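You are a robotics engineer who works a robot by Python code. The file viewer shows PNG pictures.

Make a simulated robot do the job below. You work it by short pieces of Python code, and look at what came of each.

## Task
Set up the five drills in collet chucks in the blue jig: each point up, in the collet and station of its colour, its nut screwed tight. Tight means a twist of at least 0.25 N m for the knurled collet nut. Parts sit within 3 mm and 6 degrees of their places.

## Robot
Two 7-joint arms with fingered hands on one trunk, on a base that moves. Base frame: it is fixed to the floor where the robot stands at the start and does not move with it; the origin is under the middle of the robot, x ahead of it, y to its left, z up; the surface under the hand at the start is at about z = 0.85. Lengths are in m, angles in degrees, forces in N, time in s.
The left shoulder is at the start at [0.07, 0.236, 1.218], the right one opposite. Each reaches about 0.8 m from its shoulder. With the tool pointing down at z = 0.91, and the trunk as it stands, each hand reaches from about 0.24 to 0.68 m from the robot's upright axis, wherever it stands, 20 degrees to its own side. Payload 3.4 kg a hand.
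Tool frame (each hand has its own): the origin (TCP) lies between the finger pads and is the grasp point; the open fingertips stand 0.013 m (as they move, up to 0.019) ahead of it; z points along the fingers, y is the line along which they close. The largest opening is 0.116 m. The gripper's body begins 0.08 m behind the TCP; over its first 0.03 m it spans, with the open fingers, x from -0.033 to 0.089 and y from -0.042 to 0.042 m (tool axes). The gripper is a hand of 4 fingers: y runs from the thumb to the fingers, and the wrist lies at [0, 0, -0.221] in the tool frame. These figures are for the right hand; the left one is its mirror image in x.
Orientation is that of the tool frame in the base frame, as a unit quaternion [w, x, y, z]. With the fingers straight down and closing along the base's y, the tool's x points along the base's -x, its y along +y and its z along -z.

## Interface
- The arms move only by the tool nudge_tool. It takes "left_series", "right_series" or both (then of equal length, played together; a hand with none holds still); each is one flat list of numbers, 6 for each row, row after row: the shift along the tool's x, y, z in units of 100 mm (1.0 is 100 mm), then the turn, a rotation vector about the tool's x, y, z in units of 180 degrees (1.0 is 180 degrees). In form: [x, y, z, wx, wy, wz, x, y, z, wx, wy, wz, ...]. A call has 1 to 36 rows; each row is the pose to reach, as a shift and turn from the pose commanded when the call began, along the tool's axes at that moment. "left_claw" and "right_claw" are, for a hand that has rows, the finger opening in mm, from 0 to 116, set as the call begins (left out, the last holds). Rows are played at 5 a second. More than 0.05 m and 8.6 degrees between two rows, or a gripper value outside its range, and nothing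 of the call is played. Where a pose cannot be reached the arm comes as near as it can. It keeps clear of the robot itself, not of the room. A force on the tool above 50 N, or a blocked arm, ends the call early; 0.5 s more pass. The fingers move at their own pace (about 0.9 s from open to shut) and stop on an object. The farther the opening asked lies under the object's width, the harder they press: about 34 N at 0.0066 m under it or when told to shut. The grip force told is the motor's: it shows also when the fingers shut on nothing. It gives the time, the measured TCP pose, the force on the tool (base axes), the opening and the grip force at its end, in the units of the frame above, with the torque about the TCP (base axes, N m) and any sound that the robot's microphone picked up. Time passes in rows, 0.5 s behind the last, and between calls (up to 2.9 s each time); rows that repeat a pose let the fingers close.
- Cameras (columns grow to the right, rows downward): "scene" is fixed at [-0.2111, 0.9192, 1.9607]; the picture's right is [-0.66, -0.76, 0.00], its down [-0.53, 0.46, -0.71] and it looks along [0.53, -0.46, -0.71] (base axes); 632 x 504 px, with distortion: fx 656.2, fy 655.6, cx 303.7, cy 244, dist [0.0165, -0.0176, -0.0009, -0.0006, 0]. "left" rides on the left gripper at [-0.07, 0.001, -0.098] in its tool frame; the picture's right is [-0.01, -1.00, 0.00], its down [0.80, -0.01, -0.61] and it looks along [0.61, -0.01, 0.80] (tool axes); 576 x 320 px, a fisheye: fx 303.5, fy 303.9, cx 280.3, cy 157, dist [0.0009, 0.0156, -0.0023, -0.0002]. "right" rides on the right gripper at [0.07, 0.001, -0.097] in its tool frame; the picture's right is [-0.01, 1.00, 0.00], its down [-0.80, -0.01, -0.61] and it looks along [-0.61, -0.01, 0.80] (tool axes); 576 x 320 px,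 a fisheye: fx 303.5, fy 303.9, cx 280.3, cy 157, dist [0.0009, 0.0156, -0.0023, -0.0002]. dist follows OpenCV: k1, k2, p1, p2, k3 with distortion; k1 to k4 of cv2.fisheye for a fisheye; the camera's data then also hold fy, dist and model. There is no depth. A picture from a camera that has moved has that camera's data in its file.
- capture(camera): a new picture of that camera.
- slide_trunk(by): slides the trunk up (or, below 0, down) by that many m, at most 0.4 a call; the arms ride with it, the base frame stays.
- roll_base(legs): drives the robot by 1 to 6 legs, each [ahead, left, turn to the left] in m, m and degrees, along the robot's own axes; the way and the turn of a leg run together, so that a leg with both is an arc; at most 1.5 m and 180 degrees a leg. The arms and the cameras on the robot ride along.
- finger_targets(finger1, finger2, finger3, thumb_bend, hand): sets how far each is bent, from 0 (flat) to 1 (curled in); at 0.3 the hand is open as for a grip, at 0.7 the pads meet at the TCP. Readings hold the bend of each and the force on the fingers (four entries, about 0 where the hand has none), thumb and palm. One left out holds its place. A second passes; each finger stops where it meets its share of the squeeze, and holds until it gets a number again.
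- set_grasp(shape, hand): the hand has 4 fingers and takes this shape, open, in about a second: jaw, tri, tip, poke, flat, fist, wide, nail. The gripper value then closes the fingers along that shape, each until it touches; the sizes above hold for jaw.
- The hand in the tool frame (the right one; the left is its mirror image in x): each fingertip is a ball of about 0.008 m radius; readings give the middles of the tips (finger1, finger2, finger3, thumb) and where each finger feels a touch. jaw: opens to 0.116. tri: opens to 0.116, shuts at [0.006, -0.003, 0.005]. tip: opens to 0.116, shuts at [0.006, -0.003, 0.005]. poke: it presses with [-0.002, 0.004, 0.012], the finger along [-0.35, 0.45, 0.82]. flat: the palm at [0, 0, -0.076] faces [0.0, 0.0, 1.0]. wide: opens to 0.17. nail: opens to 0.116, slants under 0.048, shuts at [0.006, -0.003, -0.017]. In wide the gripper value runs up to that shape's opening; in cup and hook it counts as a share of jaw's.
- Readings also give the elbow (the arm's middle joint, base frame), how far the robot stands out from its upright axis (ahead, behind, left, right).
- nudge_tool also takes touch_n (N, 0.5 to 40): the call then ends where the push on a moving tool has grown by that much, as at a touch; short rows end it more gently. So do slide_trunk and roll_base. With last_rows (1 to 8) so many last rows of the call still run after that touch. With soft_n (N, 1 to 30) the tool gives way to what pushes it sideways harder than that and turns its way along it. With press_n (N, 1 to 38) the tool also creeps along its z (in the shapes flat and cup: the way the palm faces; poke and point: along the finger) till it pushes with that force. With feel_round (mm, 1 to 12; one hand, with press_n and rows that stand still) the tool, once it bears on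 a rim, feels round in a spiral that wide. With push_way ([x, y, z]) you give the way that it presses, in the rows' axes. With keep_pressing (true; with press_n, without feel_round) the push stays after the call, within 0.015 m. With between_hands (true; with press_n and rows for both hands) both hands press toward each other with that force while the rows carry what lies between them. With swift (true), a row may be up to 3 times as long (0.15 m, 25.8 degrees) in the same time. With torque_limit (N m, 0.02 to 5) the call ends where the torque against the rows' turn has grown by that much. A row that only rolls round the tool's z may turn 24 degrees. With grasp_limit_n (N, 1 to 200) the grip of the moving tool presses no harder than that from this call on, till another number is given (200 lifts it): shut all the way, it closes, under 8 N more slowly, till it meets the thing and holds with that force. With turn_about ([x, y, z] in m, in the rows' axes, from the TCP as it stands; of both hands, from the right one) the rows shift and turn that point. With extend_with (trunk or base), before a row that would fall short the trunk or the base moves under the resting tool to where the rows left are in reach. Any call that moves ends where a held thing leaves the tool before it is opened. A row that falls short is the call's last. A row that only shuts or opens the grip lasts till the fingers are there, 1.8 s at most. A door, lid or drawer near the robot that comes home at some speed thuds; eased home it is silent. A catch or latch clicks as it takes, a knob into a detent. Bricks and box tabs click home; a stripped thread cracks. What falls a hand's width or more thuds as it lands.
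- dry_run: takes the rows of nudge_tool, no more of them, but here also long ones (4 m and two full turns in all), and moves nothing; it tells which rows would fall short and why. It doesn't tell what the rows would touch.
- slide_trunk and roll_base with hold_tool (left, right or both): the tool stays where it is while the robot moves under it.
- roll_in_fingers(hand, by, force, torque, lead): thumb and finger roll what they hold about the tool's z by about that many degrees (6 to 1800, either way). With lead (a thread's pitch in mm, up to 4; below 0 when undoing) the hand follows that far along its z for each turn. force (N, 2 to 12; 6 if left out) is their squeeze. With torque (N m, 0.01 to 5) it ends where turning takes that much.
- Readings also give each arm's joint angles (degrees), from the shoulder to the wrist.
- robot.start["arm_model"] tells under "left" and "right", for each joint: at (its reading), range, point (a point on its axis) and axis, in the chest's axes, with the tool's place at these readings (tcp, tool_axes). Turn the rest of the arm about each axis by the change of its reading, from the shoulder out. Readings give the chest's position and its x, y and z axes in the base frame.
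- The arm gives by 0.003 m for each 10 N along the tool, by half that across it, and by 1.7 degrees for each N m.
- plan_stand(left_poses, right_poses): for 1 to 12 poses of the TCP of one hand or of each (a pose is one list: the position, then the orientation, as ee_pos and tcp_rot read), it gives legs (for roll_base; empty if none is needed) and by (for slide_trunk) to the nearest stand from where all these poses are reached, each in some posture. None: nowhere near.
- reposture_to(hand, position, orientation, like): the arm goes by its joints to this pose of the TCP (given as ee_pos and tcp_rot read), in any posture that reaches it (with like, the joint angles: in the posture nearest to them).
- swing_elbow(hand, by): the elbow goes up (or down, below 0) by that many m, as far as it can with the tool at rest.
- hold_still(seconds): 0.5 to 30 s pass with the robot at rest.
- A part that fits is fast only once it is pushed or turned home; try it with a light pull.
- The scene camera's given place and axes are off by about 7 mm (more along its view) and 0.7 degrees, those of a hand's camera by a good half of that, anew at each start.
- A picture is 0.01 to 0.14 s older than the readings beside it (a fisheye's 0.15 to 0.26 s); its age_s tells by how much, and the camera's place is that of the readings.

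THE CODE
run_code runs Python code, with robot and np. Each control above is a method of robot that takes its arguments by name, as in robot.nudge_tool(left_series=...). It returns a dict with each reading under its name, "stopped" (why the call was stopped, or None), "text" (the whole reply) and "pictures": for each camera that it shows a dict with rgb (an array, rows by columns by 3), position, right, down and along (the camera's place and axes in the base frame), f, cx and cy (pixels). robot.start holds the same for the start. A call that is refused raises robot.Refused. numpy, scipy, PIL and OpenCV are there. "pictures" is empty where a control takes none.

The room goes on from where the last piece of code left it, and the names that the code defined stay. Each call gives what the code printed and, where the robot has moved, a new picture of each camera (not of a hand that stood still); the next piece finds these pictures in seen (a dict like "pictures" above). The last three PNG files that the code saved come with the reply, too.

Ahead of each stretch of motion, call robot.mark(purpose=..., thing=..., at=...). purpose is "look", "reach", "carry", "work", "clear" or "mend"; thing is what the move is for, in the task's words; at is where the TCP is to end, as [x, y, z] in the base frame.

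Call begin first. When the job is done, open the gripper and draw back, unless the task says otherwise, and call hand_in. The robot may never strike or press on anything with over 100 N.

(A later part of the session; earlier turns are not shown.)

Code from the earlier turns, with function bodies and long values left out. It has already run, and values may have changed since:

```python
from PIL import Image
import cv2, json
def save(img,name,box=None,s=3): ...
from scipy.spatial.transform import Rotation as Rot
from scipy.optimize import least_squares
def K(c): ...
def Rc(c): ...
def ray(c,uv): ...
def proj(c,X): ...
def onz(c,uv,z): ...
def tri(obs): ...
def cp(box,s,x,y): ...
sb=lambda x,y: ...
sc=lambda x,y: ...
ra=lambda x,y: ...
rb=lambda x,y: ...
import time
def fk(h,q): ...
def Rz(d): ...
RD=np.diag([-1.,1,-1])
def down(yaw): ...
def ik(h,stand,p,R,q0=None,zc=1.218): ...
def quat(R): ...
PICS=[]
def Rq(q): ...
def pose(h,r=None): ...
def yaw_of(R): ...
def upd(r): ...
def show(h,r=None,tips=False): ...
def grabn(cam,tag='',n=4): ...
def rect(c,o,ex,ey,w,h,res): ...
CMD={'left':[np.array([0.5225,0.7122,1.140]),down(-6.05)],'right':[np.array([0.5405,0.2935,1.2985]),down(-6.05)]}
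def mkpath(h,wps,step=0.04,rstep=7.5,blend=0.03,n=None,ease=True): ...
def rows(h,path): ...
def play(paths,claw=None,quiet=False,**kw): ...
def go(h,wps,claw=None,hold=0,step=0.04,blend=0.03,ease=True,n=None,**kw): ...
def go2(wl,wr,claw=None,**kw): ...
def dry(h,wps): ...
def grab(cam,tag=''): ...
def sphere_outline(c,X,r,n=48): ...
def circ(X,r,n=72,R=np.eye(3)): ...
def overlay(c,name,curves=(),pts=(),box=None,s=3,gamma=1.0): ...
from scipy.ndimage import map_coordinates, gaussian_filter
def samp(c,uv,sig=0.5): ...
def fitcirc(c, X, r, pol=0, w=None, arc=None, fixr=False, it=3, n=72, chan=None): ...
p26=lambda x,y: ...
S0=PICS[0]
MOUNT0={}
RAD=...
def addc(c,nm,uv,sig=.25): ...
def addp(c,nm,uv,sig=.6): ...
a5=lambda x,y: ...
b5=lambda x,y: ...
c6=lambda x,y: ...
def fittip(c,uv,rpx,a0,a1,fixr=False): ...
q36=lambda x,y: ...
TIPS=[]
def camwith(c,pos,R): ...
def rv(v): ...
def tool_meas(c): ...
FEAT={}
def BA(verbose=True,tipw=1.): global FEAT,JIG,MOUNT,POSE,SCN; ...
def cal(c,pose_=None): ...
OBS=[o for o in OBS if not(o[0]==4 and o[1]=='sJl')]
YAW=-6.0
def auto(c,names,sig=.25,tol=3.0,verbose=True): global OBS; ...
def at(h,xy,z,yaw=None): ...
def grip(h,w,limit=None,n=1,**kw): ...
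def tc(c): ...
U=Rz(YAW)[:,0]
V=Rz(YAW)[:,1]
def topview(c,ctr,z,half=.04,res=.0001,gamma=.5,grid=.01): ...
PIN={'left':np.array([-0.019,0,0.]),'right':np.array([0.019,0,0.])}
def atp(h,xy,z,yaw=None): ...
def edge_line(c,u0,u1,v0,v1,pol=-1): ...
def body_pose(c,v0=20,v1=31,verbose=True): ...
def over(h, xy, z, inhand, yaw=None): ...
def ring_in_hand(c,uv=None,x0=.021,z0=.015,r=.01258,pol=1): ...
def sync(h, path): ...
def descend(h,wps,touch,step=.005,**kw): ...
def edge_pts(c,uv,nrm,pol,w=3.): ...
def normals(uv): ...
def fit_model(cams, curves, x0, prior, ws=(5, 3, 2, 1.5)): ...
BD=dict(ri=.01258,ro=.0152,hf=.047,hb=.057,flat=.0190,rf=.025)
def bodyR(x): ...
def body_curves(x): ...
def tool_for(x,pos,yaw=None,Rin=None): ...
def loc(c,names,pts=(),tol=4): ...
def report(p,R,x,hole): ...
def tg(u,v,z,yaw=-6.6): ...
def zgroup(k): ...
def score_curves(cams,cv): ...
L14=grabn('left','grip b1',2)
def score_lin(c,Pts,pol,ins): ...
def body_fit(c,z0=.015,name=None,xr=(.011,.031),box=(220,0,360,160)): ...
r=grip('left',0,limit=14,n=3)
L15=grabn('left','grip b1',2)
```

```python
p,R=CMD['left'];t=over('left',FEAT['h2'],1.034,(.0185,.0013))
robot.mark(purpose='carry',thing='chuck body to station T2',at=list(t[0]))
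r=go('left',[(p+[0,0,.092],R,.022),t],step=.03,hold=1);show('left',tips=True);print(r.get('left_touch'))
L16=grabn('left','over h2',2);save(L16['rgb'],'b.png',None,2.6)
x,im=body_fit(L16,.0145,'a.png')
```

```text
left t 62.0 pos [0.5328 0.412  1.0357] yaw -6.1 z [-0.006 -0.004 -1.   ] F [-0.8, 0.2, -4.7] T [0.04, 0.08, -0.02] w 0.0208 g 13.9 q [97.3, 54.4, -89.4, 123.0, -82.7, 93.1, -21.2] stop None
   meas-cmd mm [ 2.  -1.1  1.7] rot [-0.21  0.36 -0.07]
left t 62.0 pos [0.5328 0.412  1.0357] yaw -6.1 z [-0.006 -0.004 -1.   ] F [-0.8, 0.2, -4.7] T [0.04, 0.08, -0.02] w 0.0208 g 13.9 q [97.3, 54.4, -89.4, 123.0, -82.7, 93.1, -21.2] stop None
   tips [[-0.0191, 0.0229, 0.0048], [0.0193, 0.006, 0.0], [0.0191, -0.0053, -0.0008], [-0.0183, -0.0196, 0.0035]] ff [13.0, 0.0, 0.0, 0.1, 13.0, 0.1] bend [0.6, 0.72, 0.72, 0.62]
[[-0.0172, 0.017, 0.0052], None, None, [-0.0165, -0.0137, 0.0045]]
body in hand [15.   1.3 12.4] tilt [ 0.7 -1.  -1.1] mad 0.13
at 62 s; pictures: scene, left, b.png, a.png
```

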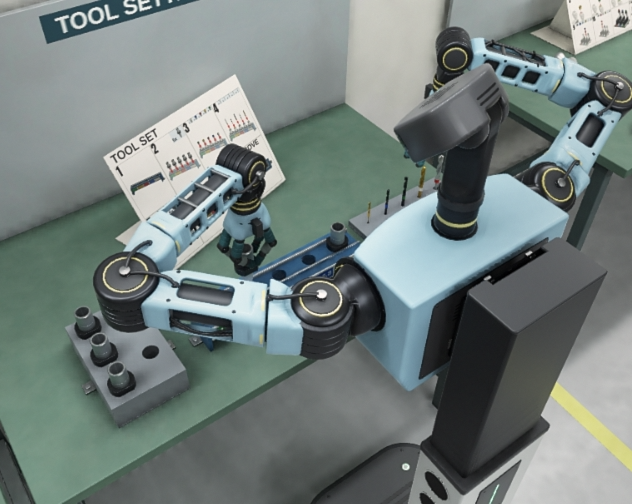

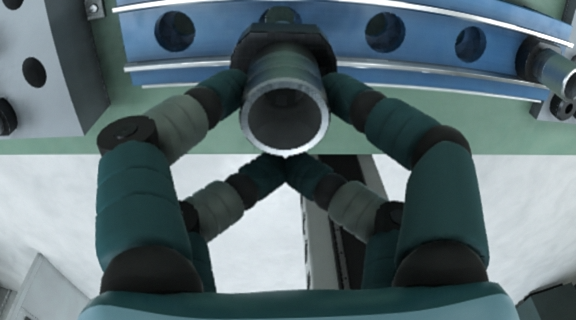

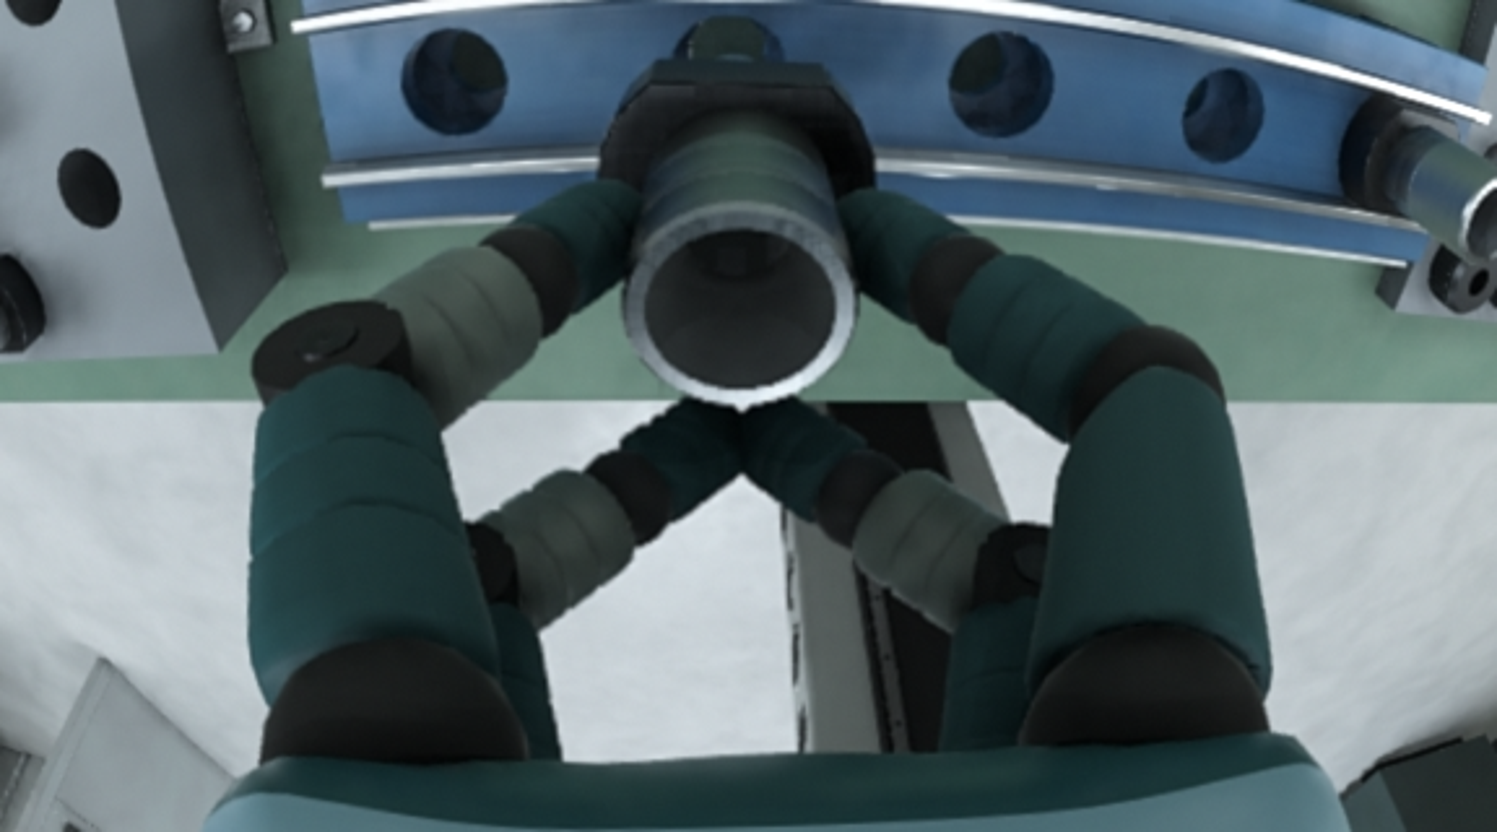

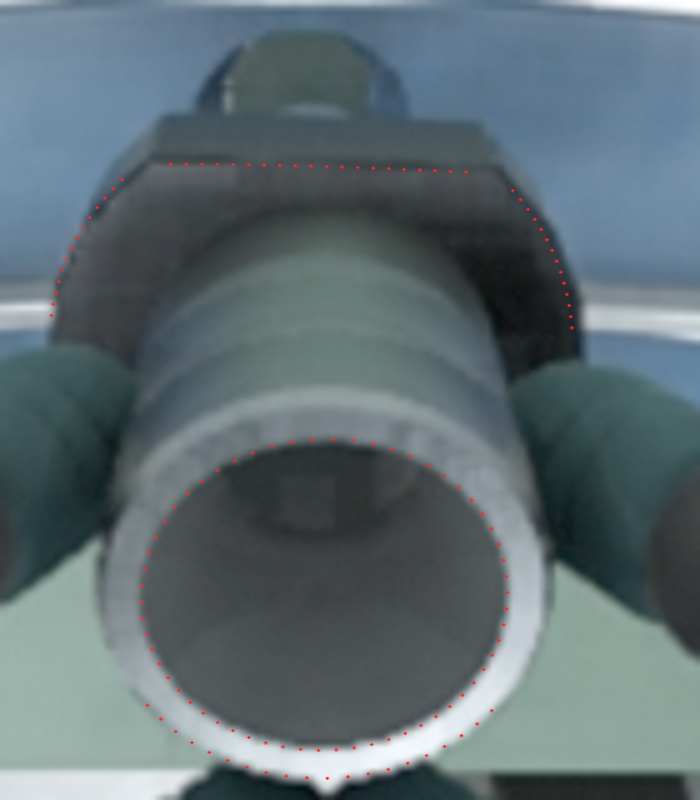

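```python
FEAT['k1']=np.r_[FEAT['b1'][:2],.914]
p,R=loc(L16,['h1','h3','h4','k2'])
top,Rb=report(p,R,x,FEAT['h2'])
def seat_body(x,hole,c,zt=0.9775):
    p,R=POSE[c['id']];CMD['left'][0]=p.copy();W=R@RD.T;Rb=W@bodyR(x)
    yaw=yaw_of(CMD['left'][1])+(YAW-np.degrees(np.arctan2(Rb[1,0],Rb[0,0])))
    W2=Rz(yaw-yaw_of(CMD['left'][1]))@W;Rb2=W2@bodyR(x)
    def T(d,ztop):
        off=W2@x[:3]+Rb2@[0,0,-d];return (np.array([hole[0]-off[0],hole[1]-off[1],ztop-(W2@x[:3])[2]]),down(yaw))
    go('left',[T(.1,zt+.055),T(.095,zt+.024)],step=.022,ease=False,blend=.01)
    r=descend('left',[T(.085,zt+.012),T(.03,zt),T(.025,zt-.004)],11,step=.005);return r
r=seat_body(x,FEAT['h2'],L16);show('left',tips=True)
L17=grabn('left','in h2',2)
```

```text
loc ['h1', 'h3', 'h4', 'k2'] [0.5324 0.4121 1.0351] vs cmd [ 1.6 -1.   1.1] [-0.16  0.31 -0.06]
  depth 0 [ -1.8  -0.7 126.8]
  depth 0.057 [-1.1 -0.2 69.8]
  depth 0.076 [-0.9 -0.  50.8]
  depth 0.105 [-0.5  0.2 21.8]
  depth 0.12 [-0.3  0.3  6.8]
left t 63.3 pos [0.5338 0.4108 0.9875] yaw -4.9 z [-0.004  0.    -1.   ] F [1.0, -0.6, -6.1] T [-0.03, 0.08, 0.02] w 0.0208 g 14.2 q [93.7, 54.5, -94.7, 123.7, -89.0, 87.4, -19.8] stop None
   meas-cmd mm [ 0.8 -0.8 -1.7] rot [ 0.01  0.23 -0.08]
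left t 65.2 pos [0.5348 0.412  0.9632] yaw -4.8 z [-0.    -0.002 -1.   ] F [-0.9, -0.2, 0.2] T [0.01, -0.01, 0.0] w 0.0211 g 14.4 q [91.1, 54.2, -96.4, 123.0, -92.5, 85.0, -20.0] stop None
   meas-cmd mm [ 0.9 -0.1  2. ] rot [-0.11  0.    0.03]
left t 65.2 pos [0.5348 0.412  0.9632] yaw -4.8 z [-0.    -0.002 -1.   ] F [-0.9, -0.2, 0.2] T [0.01, -0.01, 0.0] w 0.0211 g 14.4 q [91.1, 54.2, -96.4, 123.0, -92.5, 85.0, -20.0] stop None
   tips [[-0.0191, 0.0229, 0.0048], [0.0193, 0.006, 0.0], [0.0191, -0.0053, -0.0008], [-0.0183, -0.0196, 0.0035]] ff [14.4, 0.0, 0.0, 0.0, 14.1, 0.0] bend [0.6, 0.72, 0.72, 0.62]
at 65 s; pictures: scene, left
```

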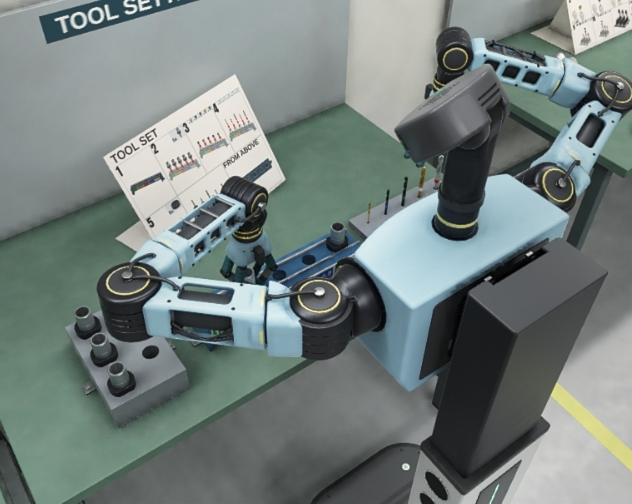

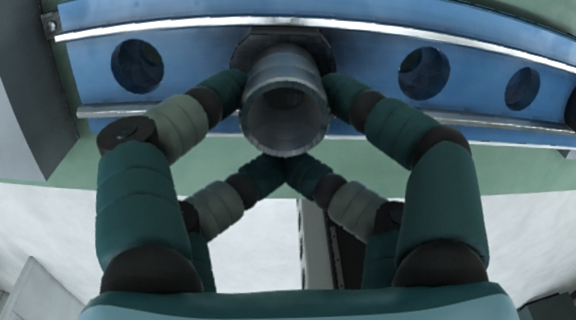

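```python
p,R=loc(L17,['h1','h3','h4']);x,im=body_fit(L17,.0135,'a.png');top,Rb=report(p,R,x,FEAT['h2'])
assert abs(top[2]-.9775)<.003
def release_to(h,t,label,w=46,up=.065,nxt='',over_z=.03):
    p,R=CMD[h]
    robot.mark(purpose='clear',thing=label,at=list(p+[0,0,up]))
    play({h:[(p+[0,0,.001],R)]*2},{h:w},quiet=True)
    robot.mark(purpose='reach',thing=nxt,at=list(t[0]))
    return go(h,[(p+[0,0,up],R),(t[0]+[0,0,over_z],t[1]),t],blend=.035,hold=1)
CMD['left'][0]=np.r_[p[:2],p[2]-.0015]
PIN['left']=np.array([-0.0191,0,0.])
r=release_to('left',atp('left',FEAT['b5'],0.997),'chuck body in T2',nxt='third chuck body')
L18=grabn('left','pre b5',2);save(L18['rgb'],'b.png',None,2.6)
```

```text
loc ['h1', 'h3', 'h4'] [0.5341 0.4119 0.9637] vs cmd [ 0.3 -0.2  2.4] [-0.1   0.03 -0.06]
body in hand [16.2  1.4 14.7] tilt [ 0.3 -1.3 -1.1] mad 0.19
  depth 0 [ 1.  -0.2 57.8]
  depth 0.057 [ 2.3 -0.   0.8]
  depth 0.076 [  2.8   0.  -18.1]
  depth 0.105 [  3.4   0.1 -47.1]
  depth 0.12 [  3.8   0.1 -62.1]
left t 72.0 pos [0.503  0.73   0.9969] yaw -6.0 z [-0.006 -0.004 -1.   ] F [-0.3, 0.4, 0.2] T [0.01, -0.01, 0.02] w 0.046 g 0.1 q [94.4, 106.5, -92.5, 116.2, -90.1, 92.2, -80.1] stop None
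   meas-cmd mm [ 0.5  0.8 -0.1] rot [-0.21  0.36  0.04]
at 72 s; pictures: scene, left, a.png, b.png
```

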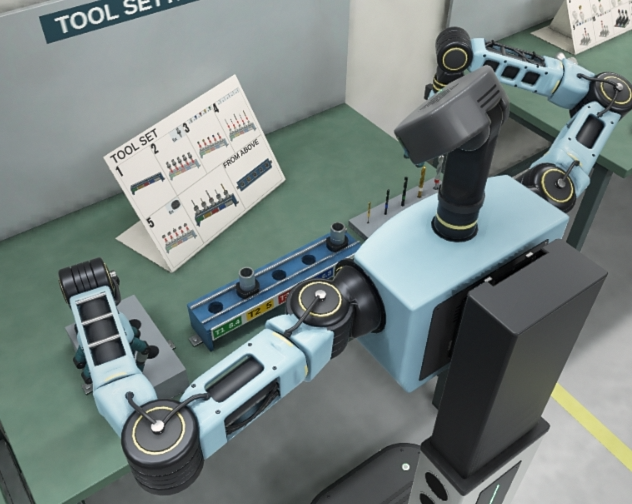

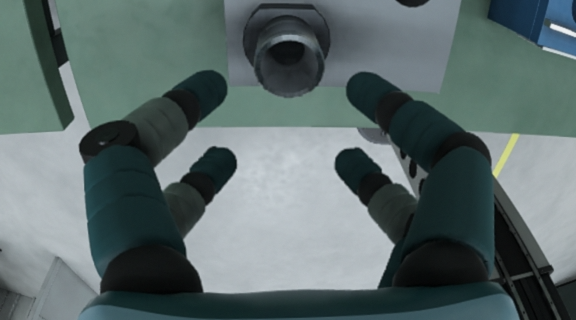

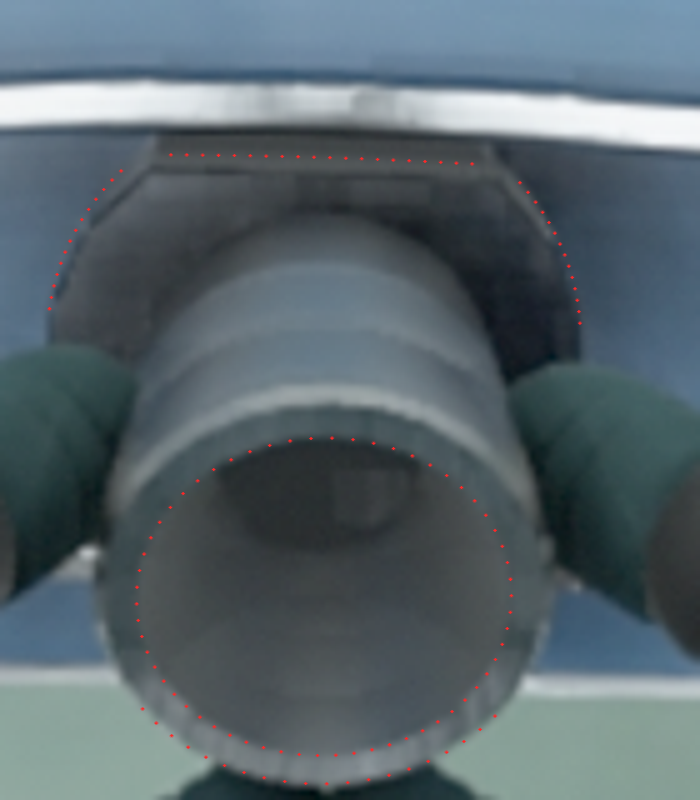

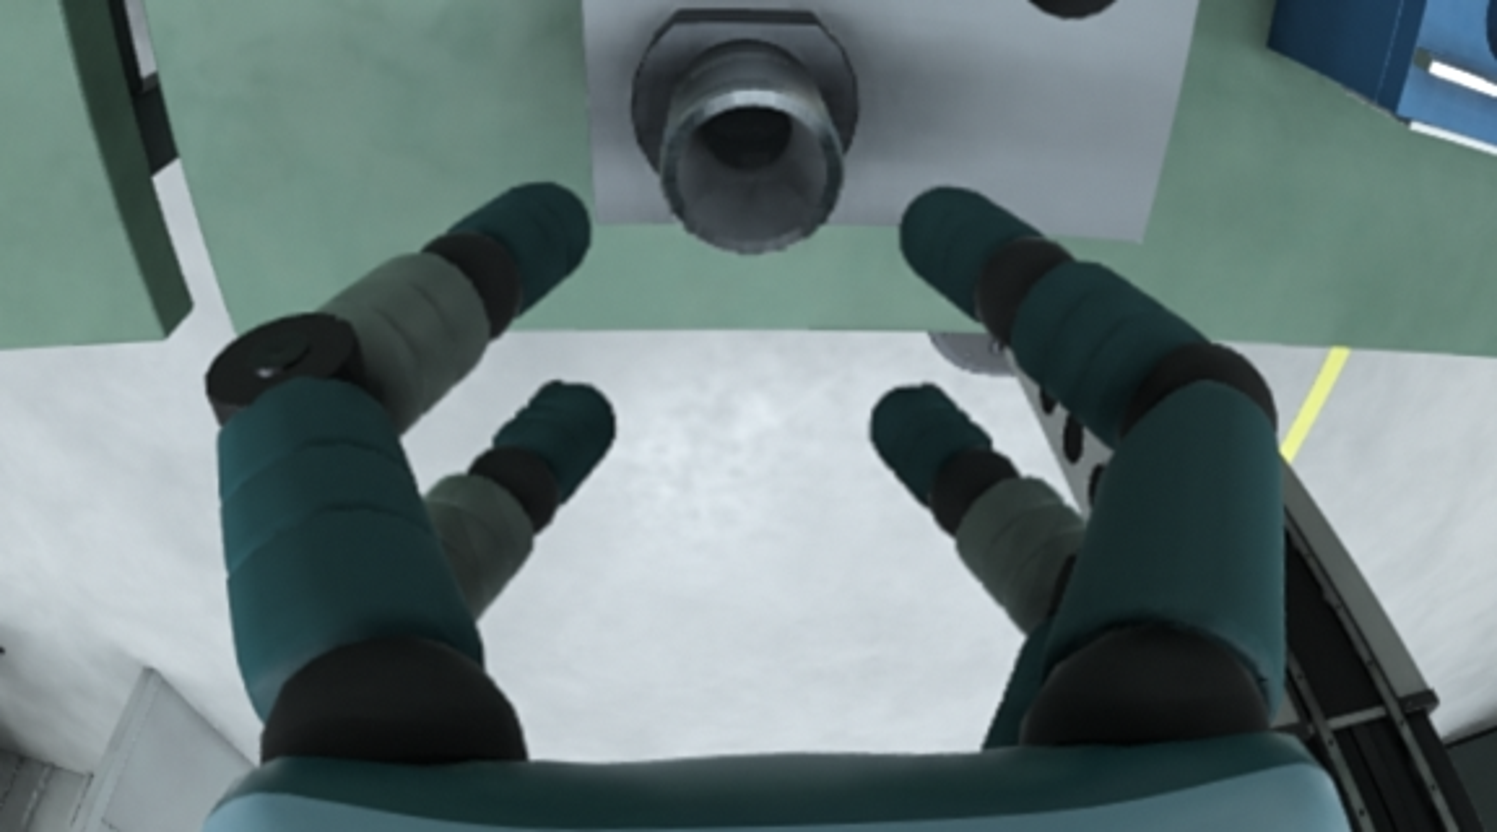

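```python
def ring_search(c,z0,xr=(.012,.027),yr=(-.004,.0041)):
    cc=tc(c);best=None
    for xx in np.arange(xr[0],xr[1],.0005):
        for yy in np.arange(*yr,.0005):
            X=np.array([xx,yy,z0]);s=score_curves([cc],[(0,circ(X,BD['ri'],40),0,X),(0,circ(X,BD['ro'],40),0,X)])
            if best is None or s>best[0]: best=(s,X)
    def cur(x):
        t=np.radians(np.linspace(110,250,24));return [(0,circ(x,BD['ri'],60),0,x),(0,x+BD['ro']*np.c_[np.cos(t),np.sin(t),0*t],0,x)]
    x,mad,cv=fit_model([cc],cur,best[1],[.005,.005,.0001],(1.5,1.5));return x,mad
def pick_body(c,k,names,pts=()):
    p,R=loc(c,names,pts);CMD['left'][0]=p.copy()
    x,mad=ring_search(c,.9707-p[2]);b=p+R@RD.T@x;print('body',b,FEAT[k],mad)
    t=atp('left',b,0.956);robot.mark(purpose='reach',thing='chuck body',at=list(t[0]))
    go('left',[t],step=.025,claw=39,hold=1)
    c2=grabn('left','around '+k,2);x,mad=ring_search(c2,.0147);print('in hand',x*1000,mad)
    d=Rz(YAW)@np.r_[x[0]-.0191,x[1],0];assert np.linalg.norm(d)<.004
    p,R=CMD['left'];r=play({'left':[(p+d,R)]*9},{'left':0},grasp_limit_n=14);show('left',tips=True);print(r.get('left_touch'))
    CMD['left'][0]=atp('left',b,0.956)[0]
    c3=grabn('left','grip '+k,2);x,mad=ring_search(c3,.0147);print('gripped',x*1000,mad);return x
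x=pick_body(L18,'b5',['b5'],[('blkB',p26(1143,243)),('blkC',p26(597,224))])
```

```text
loc ['b5'] [0.5015 0.7305 0.9958] vs cmd [-1.   1.2 -1.2] [-0.28  0.34  0.18]
body [0.5215 0.727  0.9708] [0.5214 0.7271 0.9708] 0.13793643172474632
left t 73.3 pos [0.5041 0.7287 0.9564] yaw -6.0 z [-0.006 -0.004 -1.   ] F [-0.2, -0.3, -0.8] T [0.0, -0.01, 0.01] w 0.0401 g 0.0 q [90.6, 105.6, -96.7, 115.7, -92.6, 84.6, -79.7] stop None
   meas-cmd mm [ 1.6 -0.3  0.4] rot [-0.21  0.36  0.04]
in hand [18.0083 -0.4803 15.6583] 0.1820016197516937
left t 75.8 pos [0.5022 0.728  0.9562] yaw -6.0 z [-0.006 -0.004 -1.   ] F [-0.4, -0.7, 0.4] T [0.01, -0.01, -0.02] w 0.0167 g 14.0 q [90.5, 105.9, -96.6, 116.1, -92.6, 84.7, -79.6] stop None
   meas-cmd mm [ 0.9 -0.6  0.2] rot [-0.21  0.36  0.04]
left t 75.8 pos [0.5022 0.728  0.9562] yaw -6.0 z [-0.006 -0.004 -1.   ] F [-0.4, -0.7, 0.4] T [0.01, -0.01, -0.02] w 0.0167 g 14.0 q [90.5, 105.9, -96.6, 116.1, -92.6, 84.7, -79.6] stop None
   tips [[-0.0187, 0.0222, 0.0045], [0.0186, 0.0064, 0.0048], [0.019, -0.0055, 0.0047], [-0.0191, -0.0215, 0.0042]] ff [7.4, 0.1, 0.1, 0.0, 7.8, 0.1] bend [0.6, 0.71, 0.71, 0.6]
[[-0.0188, 0.0162, 0.0043], None, None, [-0.0194, -0.015, 0.004]]
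gripped [19.5724  0.1749 15.9885] 0.197022348855685
at 76 s; pictures: scene, left
```

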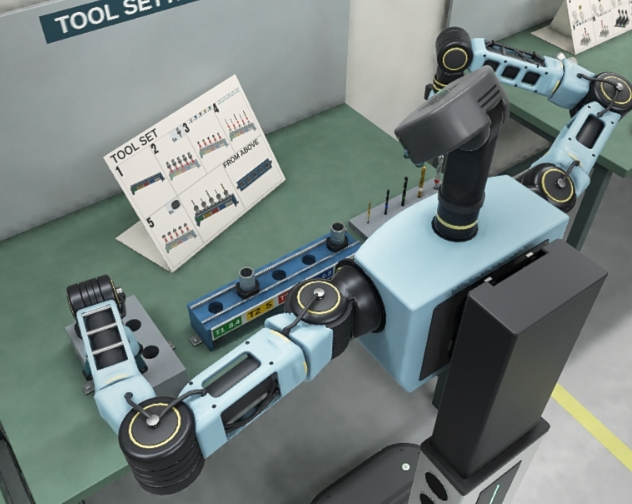

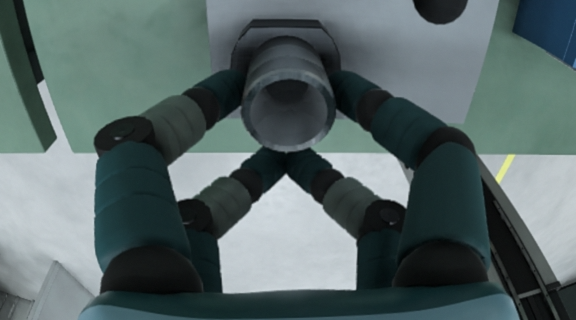

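```python
def carry_body(k,x,via=None,label=''):
    p,R=CMD['left'];t=over('left',FEAT[k],1.034,(x[0],x[1]))
    robot.mark(purpose='carry',thing='chuck body to station '+label,at=list(t[0]))
    w=[(p+[0,0,.092],R,.022)]+[(v,R,.05) for v in (via or [])]+[t]
    d=dry('left',w);assert d.startswith('every row'),d
    r=go('left',w,step=.034,hold=1);show('left',tips=True)
    c=grabn('left','over '+k,2);xx,im=body_fit(c,.0145,'a.png');return c,xx
v=over('left',FEAT['h3']-.06*U+.01*V,1.045,(.019,0))[0]
L19,x=carry_body('h4',x,[v],'T4')
p,R=loc(L19,['h1','h3']);top,Rb=report(p,R,x,FEAT['h4'])
save(L19['rgb'],'b.png',None,2.6)
```

```text
left t 81.3 pos [0.5138 0.2578 1.0351] yaw -6.0 z [-0.002  0.    -1.   ] F [0.3, -1.0, -5.7] T [0.03, 0.14, 0.02] w 0.0175 g 13.9 q [98.1, 22.7, -89.9, 108.0, -81.9, 90.7, -4.6] stop None
   meas-cmd mm [-0.1 -1.1  1.1] rot [0.01 0.11 0.04]
left t 81.3 pos [0.5138 0.2578 1.0351] yaw -6.0 z [-0.002  0.    -1.   ] F [0.3, -1.0, -5.7] T [0.03, 0.14, 0.02] w 0.0175 g 13.9 q [98.1, 22.7, -89.9, 108.0, -81.9, 90.7, -4.6] stop None
   tips [[-0.0189, 0.0208, 0.004], [0.0186, 0.0064, 0.0048], [0.019, -0.0055, 0.0047], [-0.0188, -0.0201, 0.0035]] ff [11.1, 0.0, 0.0, 0.0, 10.9, 0.1] bend [0.61, 0.71, 0.71, 0.6]
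body in hand [24.   0.3 16.2] tilt [ 1.1 -1.2  0.1] mad 0.15
loc ['h1', 'h3'] [0.5131 0.2579 1.0345] vs cmd [-0.8 -1.   0.5] [0.03 0.23 0.1 ]
  depth 0 [  3.7  -1.  130. ]
  depth 0.057 [ 4.7  0.2 73. ]
  depth 0.076 [ 5.1  0.5 54.1]
  depth 0.105 [ 5.6  1.1 25.1]
  depth 0.12 [ 5.8  1.4 10.1]
at 81 s; pictures: scene, left, a.png, b.png
```

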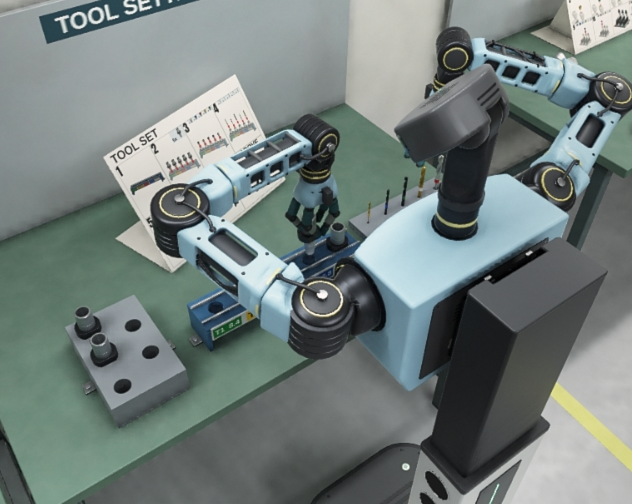

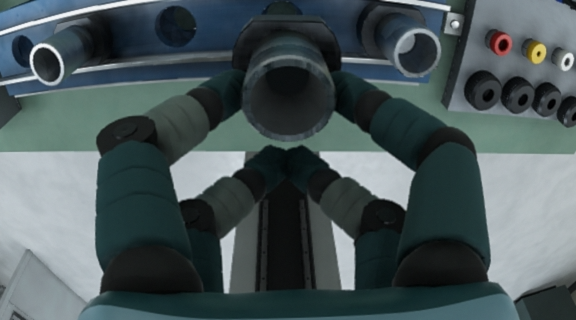

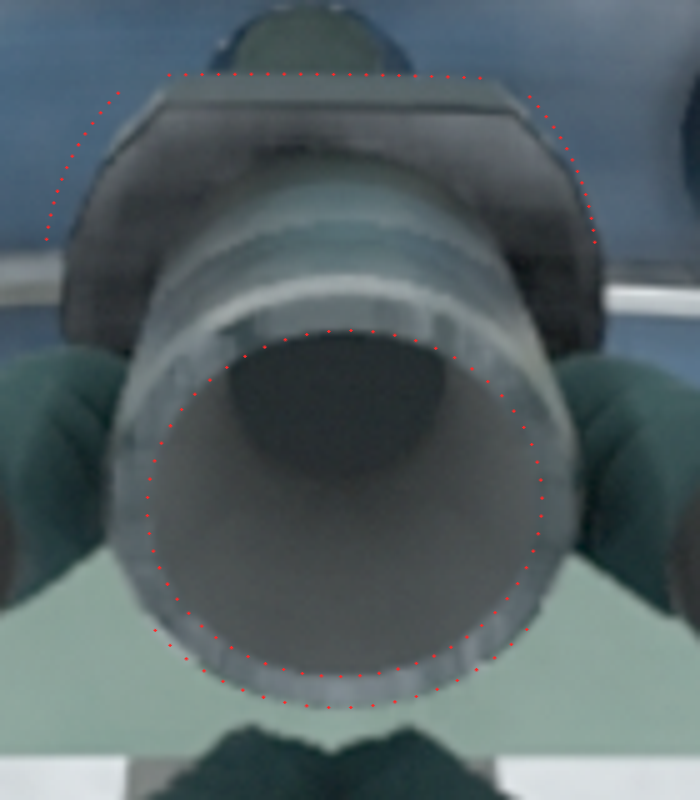

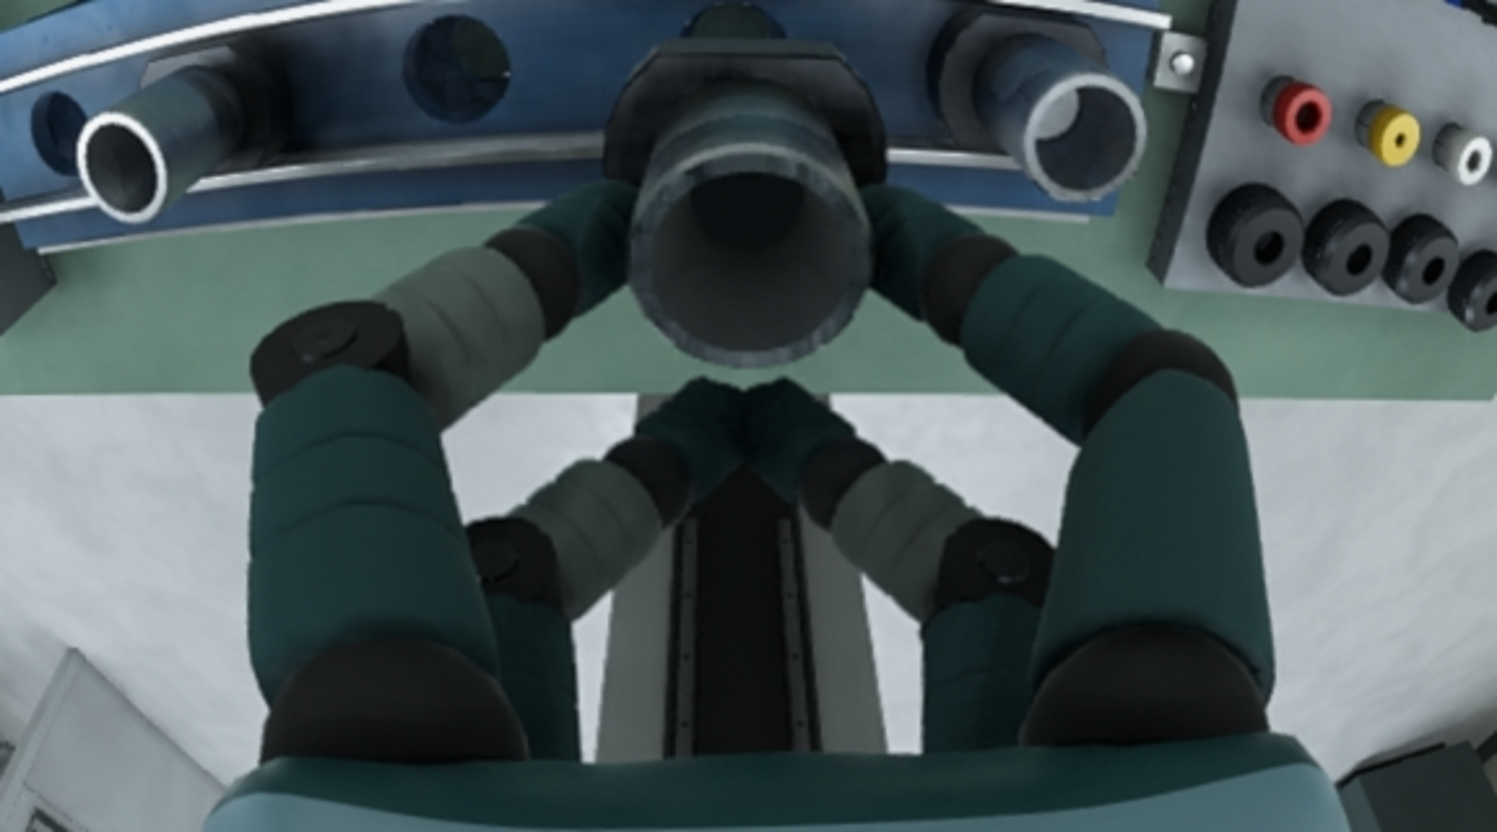

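```python
def body_fit(c,z0=.015,name=None,xr=(.010,.031),box=(220,0,360,160),ty=None):
    cc=tc(c);X,_=ring_search(c,z0,xr);best=None
    t0=(X[0]-.0191)*600 if ty is None else ty
    for t_ in np.arange(t0-1.6,t0+1.61,.2):
      for yw in(-3,-1.5,0,1.5,3):
        x0=np.r_[X,0,t_,yw];P2=body_curves(x0)[2][1];s=score_lin(cc,P2,-1,X)
        if best is None or s>best[0]: best=(s,x0)
    def cur(x):
        o=body_curves(x);o[0]=(0,o[0][1],0,o[0][3]);return o
    x,mad,cv=fit_model([cc],cur,best[1],[.005,.003,.001,3,5,3],(1.5,1.5,1.5))
    print('body in hand',(x[:3]*1000).round(1),'tilt',x[3:].round(1),'mad %.2f'%mad)
    return x,overlay(c,name,cv,box=box,s=5,gamma=.6)
for i in(5,2): FEAT['B%d'%i]=np.r_[FEAT['h%d'%i][:2],.9775]
RAD['B']=(.01258,1)
p,R=loc(L19,['h3','B5','B2','c_red','c_yel','c_wh','n1','n2'],[('sTl',p26(1183,63))])
print(FEAT['B5']-FEAT['h5'],FEAT['B2']-FEAT['h2'])
x,im=body_fit(L19,.015,'a.png');top,Rb=report(p,R,x,FEAT['h4'])
```

```text
loc ['h3', 'B5', 'B2', 'c_red', 'c_yel', 'c_wh', 'n1', 'n2'] [0.5132 0.2579 1.0352] vs cmd [-0.8 -1.   1.2] [-0.07  0.28  0.07]
[-0.003  -0.0046  0.0477] [-0.0017  0.0084  0.0477]
body in hand [22.8  0.3 13.7] tilt [ 0.1  2.6 -0.1] mad 0.11
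  depth 0 [  2.6  -0.9 128.2]
  depth 0.057 [-0.3 -0.9 71.3]
  depth 0.076 [-1.2 -0.9 52.3]
  depth 0.105 [-2.7 -0.9 23.4]
  depth 0.12 [-3.5 -0.9  8.4]
at 81 s; pictures: a.png
```

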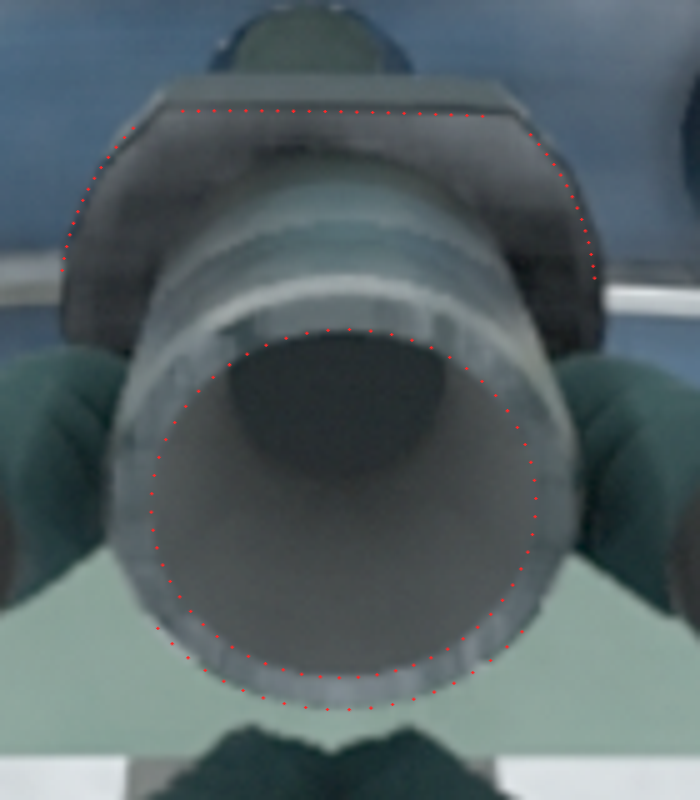

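```python
def seat_body(x,hole,c,zt=0.9775):
    p,R=POSE[c['id']];CMD['left'][0]=p.copy();W=R@RD.T;Rb=W@bodyR(x)
    yaw=yaw_of(CMD['left'][1])+(YAW-np.degrees(np.arctan2(Rb[1,0],Rb[0,0])))
    W2=Rz(yaw-yaw_of(CMD['left'][1]))@W;Rb2=W2@bodyR(x)
    def T(d,ztop):
        off=W2@x[:3]+Rb2@[0,0,-d];return (np.array([hole[0]-off[0],hole[1]-off[1],ztop-(W2@x[:3])[2]]),down(yaw))
    go('left',[T(.1,zt+.055),T(.1,zt+.025)],step=.022,ease=False,blend=.01)
    r=descend('left',[T(.098,zt+.012),T(.03,zt),T(.025,zt-.004)],11,step=.005);return r
r=seat_body(x,FEAT['h4'],L19);show('left',tips=True)
L20=grabn('left','in h4',2)
```

```text
left t 82.5 pos [0.5171 0.2568 0.9886] yaw -6.0 z [ 0.     0.002 -1.   ] F [0.0, 0.2, -5.4] T [0.04, 0.12, 0.01] w 0.0175 g 14.2 q [93.8, 22.5, -94.1, 108.0, -87.5, 86.4, -4.5] stop None
   meas-cmd mm [ 1.4 -1.7 -0.3] rot [ 0.11 -0.01  0.03]
left t 84.2 pos [0.5123 0.2586 0.9637] yaw -5.8 z [ 0.004  0.002 -1.   ] F [-1.5, 1.8, 3.9] T [0.04, -0.08, 0.05] w 0.0174 g 14.1 q [91.5, 22.4, -96.4, 108.6, -90.9, 84.1, -3.6] stop None
   meas-cmd mm [ 0.4 -0.3  3.8] rot [ 0.1  -0.23  0.14]
left t 84.2 pos [0.5123 0.2586 0.9637] yaw -5.8 z [ 0.004  0.002 -1.   ] F [-1.5, 1.8, 3.9] T [0.04, -0.08, 0.05] w 0.0174 g 14.1 q [91.5, 22.4, -96.4, 108.6, -90.9, 84.1, -3.6] stop None
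   tips [[-0.0189, 0.0208, 0.004], [0.0186, 0.0064, 0.0048], [0.019, -0.0055, 0.0047], [-0.0188, -0.0201, 0.0035]] ff [13.9, 0.0, 0.0, 0.0, 12.1, 0.0] bend [0.61, 0.71, 0.71, 0.6]
at 84 s; pictures: scene, left
```

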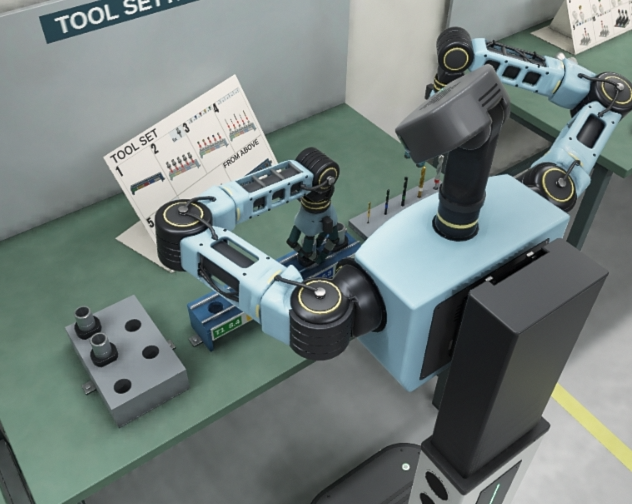

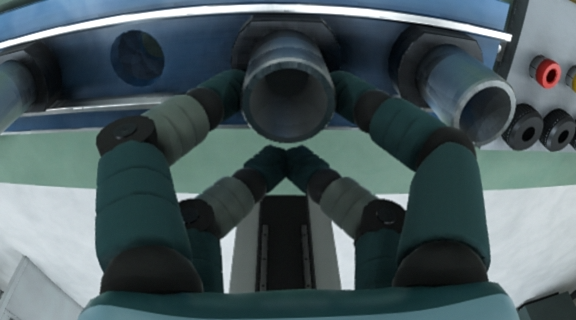

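```python
import inspect
_BAsrc='''
def BA(verbose=True,tipw=1.):
    global MOUNT,POSE,FEAT,SCN,JIG
    ids=sorted({o[0] for o in OBS});names=sorted({o[1] for o in OBS})
    names=[k for k in names if sum(o[1]==k for o in OBS)>=2 or zgroup(k)!=k]
    obs=[o for o in OBS if o[1] in names];groups=sorted({zgroup(k) for k in names});ids=sorted({o[0] for o in obs})
    hid=[i for i in ids if PICS[i]['cam']!='scene']
    for k in names:
        if k not in FEAT:
            l=[(PICS[o[0]],o[2]) for o in obs if o[1]==k]
            FEAT[k]=tri(l)[0] if len(l)>1 else onz(*l[0],np.mean([v[2] for kk,v in FEAT.items() if zgroup(kk)==zgroup(k)] or [.86]))
    x0=np.r_[np.zeros(18+6*len(hid)),np.concatenate([FEAT[k][:2] for k in names]),[np.mean([FEAT[k][2] for k in names if zgroup(k)==g]) for g in groups],0.008,0.]
    n0=18+6*len(hid);by={i:[o for o in obs if o[0]==i] for i in ids};TM={i:tool_meas(PICS[i]) for i in hid}
    x0[:18]=WARM.get('m',0)
    for j,i in enumerate(hid): x0[18+6*j:24+6*j]=WARM.get(i,0)
    TR=[(PICS[i],k,ray(camwith(PICS[i],np.zeros(3),np.eye(3)),Q[::4])) for i,k,Q in TIPS]
    def unpack(x):
        M={cam:(MOUNT0[cam][0]+x[6*j:6*j+3],rv(x[6*j+3:6*j+6])@MOUNT0[cam][1]) for j,cam in enumerate(('left','right'))}
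        Sx=(S0['position']+x[12:15],rv(x[15:18])@Rc(S0))
        D=x[18:n0].reshape(-1,6);Rs=Rot.from_rotvec(D[:,3:]).as_matrix()
        Pz={i:(TM[i][0]+D[j,:3],Rs[j]@TM[i][1]) for j,i in enumerate(hid)}
        z=dict(zip(groups,x[n0+2*len(names):]));F={k:np.array([x[n0+2*j],x[n0+2*j+1],z[ZG_[k]]]) for j,k in enumerate(names)}
        return M,Sx,Pz,F
    ZG_={k:zgroup(k) for k in names}
    UV={i:np.array([o[2] for o in by[i]]) for i in ids};SG={i:np.array([o[3] for o in by[i]])[:,None] for i in ids}
    def f(x,det=False):
        M,Sx,Pz,F=unpack(x);res=[];dd=[]
        for i in ids:
            c=PICS[i]
            if c['cam']=='scene': cc=camwith(c,*Sx)
            else: cc=camwith(c,Pz[i][0]+Pz[i][1]@M[c['cam']][0],Pz[i][1]@M[c['cam']][1])
            e=proj(cc,np.array([F[o[1]] for o in by[i]]))-UV[i]
            if det: dd+=[(i,o[1],ee) for o,ee in zip(by[i],e)]
            res.append((e/SG[i]).ravel())
        for j in(0,1): res+=[x[6*j:6*j+3]/.004,x[6*j+3:6*j+6]/.006]
        res+=[x[12:15]/.008,x[15:18]/.012,(x[18:n0].reshape(-1,6)/[.0010,.0010,.0010,.001,.001,.001]).ravel()]
        hs=np.array([F['h%d'%i][:2] for i in range(1,6)]);res.append((hs[2:]-2*hs[1:-1]+hs[:-2]).ravel()/.0001)
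        for k in names:
            if k[0] in 'BC' and k[1:].isdigit(): res.append((F[k][:2]-F['h'+k[1]][:2])/.0004)
        for c,k,d in TR:
            t,Rm=M[c['cam']];v=c['tips'][k]+[0,0,x[-1]]-t
            res.append(tipw*(np.linalg.norm(np.cross(d@Rm.T,v),axis=1)-x[-2])/.0015)
        res.append([(x[-2]-.0078)/.0005,x[-1]/.001])
        return dd if det else np.concatenate(res)
    o=least_squares(f,x0,loss='soft_l1',f_scale=1.5,x_scale=1e-3,ftol=1e-5,max_nfev=15)
    MOUNT,SCN,POSE,F=unpack(o.x);FEAT.update(F);WARM['m']=o.x[:18]
    for j,i in enumerate(hid): WARM[i]=o.x[18+6*j:24+6*j]
    if verbose:
        sd=np.sqrt(np.diag(np.linalg.pinv(o.jac.T@o.jac)));print('cost',o.cost,len(o.fun),'tip',o.x[-2:])
        for j,cam in enumerate(('left','right','scene')): print(cam,o.x[6*j:6*j+3]*1000,np.degrees(o.x[6*j+3:6*j+6]),'sd',(sd[6*j:6*j+3]*1000).round(1))
        print([(i,k,e.round(1)) for i,k,e in f(o.x,True) if np.abs(e).max()>.8])
'''
WARM={};exec(_BAsrc)
for i in(5,2): FEAT['B%d'%i]=np.r_[FEAT['h%d'%i][:2],.9775]
t0=time.time();BA();print(time.time()-t0,FEAT['B5']-FEAT['h5'],FEAT['B2']-FEAT['h2'])
p,R=loc(L20,['h3','B5','c_red','n1']);x,im=body_fit(L20,.0135,ty=0);top,Rb=report(p,R,x,FEAT['h4'])
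assert abs(top[2]-.9775)<.003
CMD['left'][0]=np.r_[p[:2],p[2]-.003]
r=release_to('left',atp('left',FEAT['b4'],0.997),'chuck body in T4',nxt='fourth chuck body',w=44)
L21=grabn('left','pre b4',2);save(L21['rgb'],'b.png',None,2.6)
```

```text
cost 102.58847435638584 682 tip [0.0084 0.0006]
left [ 2.4942  2.5818 -3.3894] [ 0.1535  0.08   -0.0949] sd [0.7 0.3 1.5]
right [ 2.799  -0.3076 -4.0346] [ 0.0818  0.0169 -0.2357] sd [0.8 0.4 1.3]
scene [ 0.5005 -1.4186 -0.2084] [ 0.0109 -0.0338 -0.1127] sd [4.6 3.5 4.3]
[(4, 'h4', array([0. , 0.9])), (9, 'b4', array([-0. ,  1.5])), (33, 'h1', array([ 1.2, -0.5]))]
17.158085346221924 [-0.0001 -0.0004  0.0575] [-0.0003 -0.0003  0.0575]
loc ['h3', 'B5', 'c_red', 'n1'] [0.5121 0.2584 0.9633] vs cmd [ 0.2 -0.6  3.4] [ 0.1  -0.27  0.15]
body in hand [22.4  0.3 14.4] tilt [-0.2  1.2 -0.3] mad 0.20
  depth 0 [ 1.  -0.5 57.2]
  depth 0.057 [-0.  -0.6  0.2]
  depth 0.076 [ -0.4  -0.6 -18.8]
  depth 0.105 [ -0.9  -0.6 -47.8]
  depth 0.12 [ -1.1  -0.6 -62.8]
left t 91.9 pos [0.5812 0.7194 0.9969] yaw -6.0 z [ 0.002 -0.    -1.   ] F [-0.1, 0.0, 0.3] T [0.01, 0.0, -0.03] w 0.0434 g 0.0 q [87.6, 90.0, -86.6, 101.0, -89.9, 90.9, -78.8] stop None
   meas-cmd mm [-0.5 -1.3 -0.1] rot [-0.01 -0.11  0.04]
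at 92 s; pictures: scene, left, b.png
```

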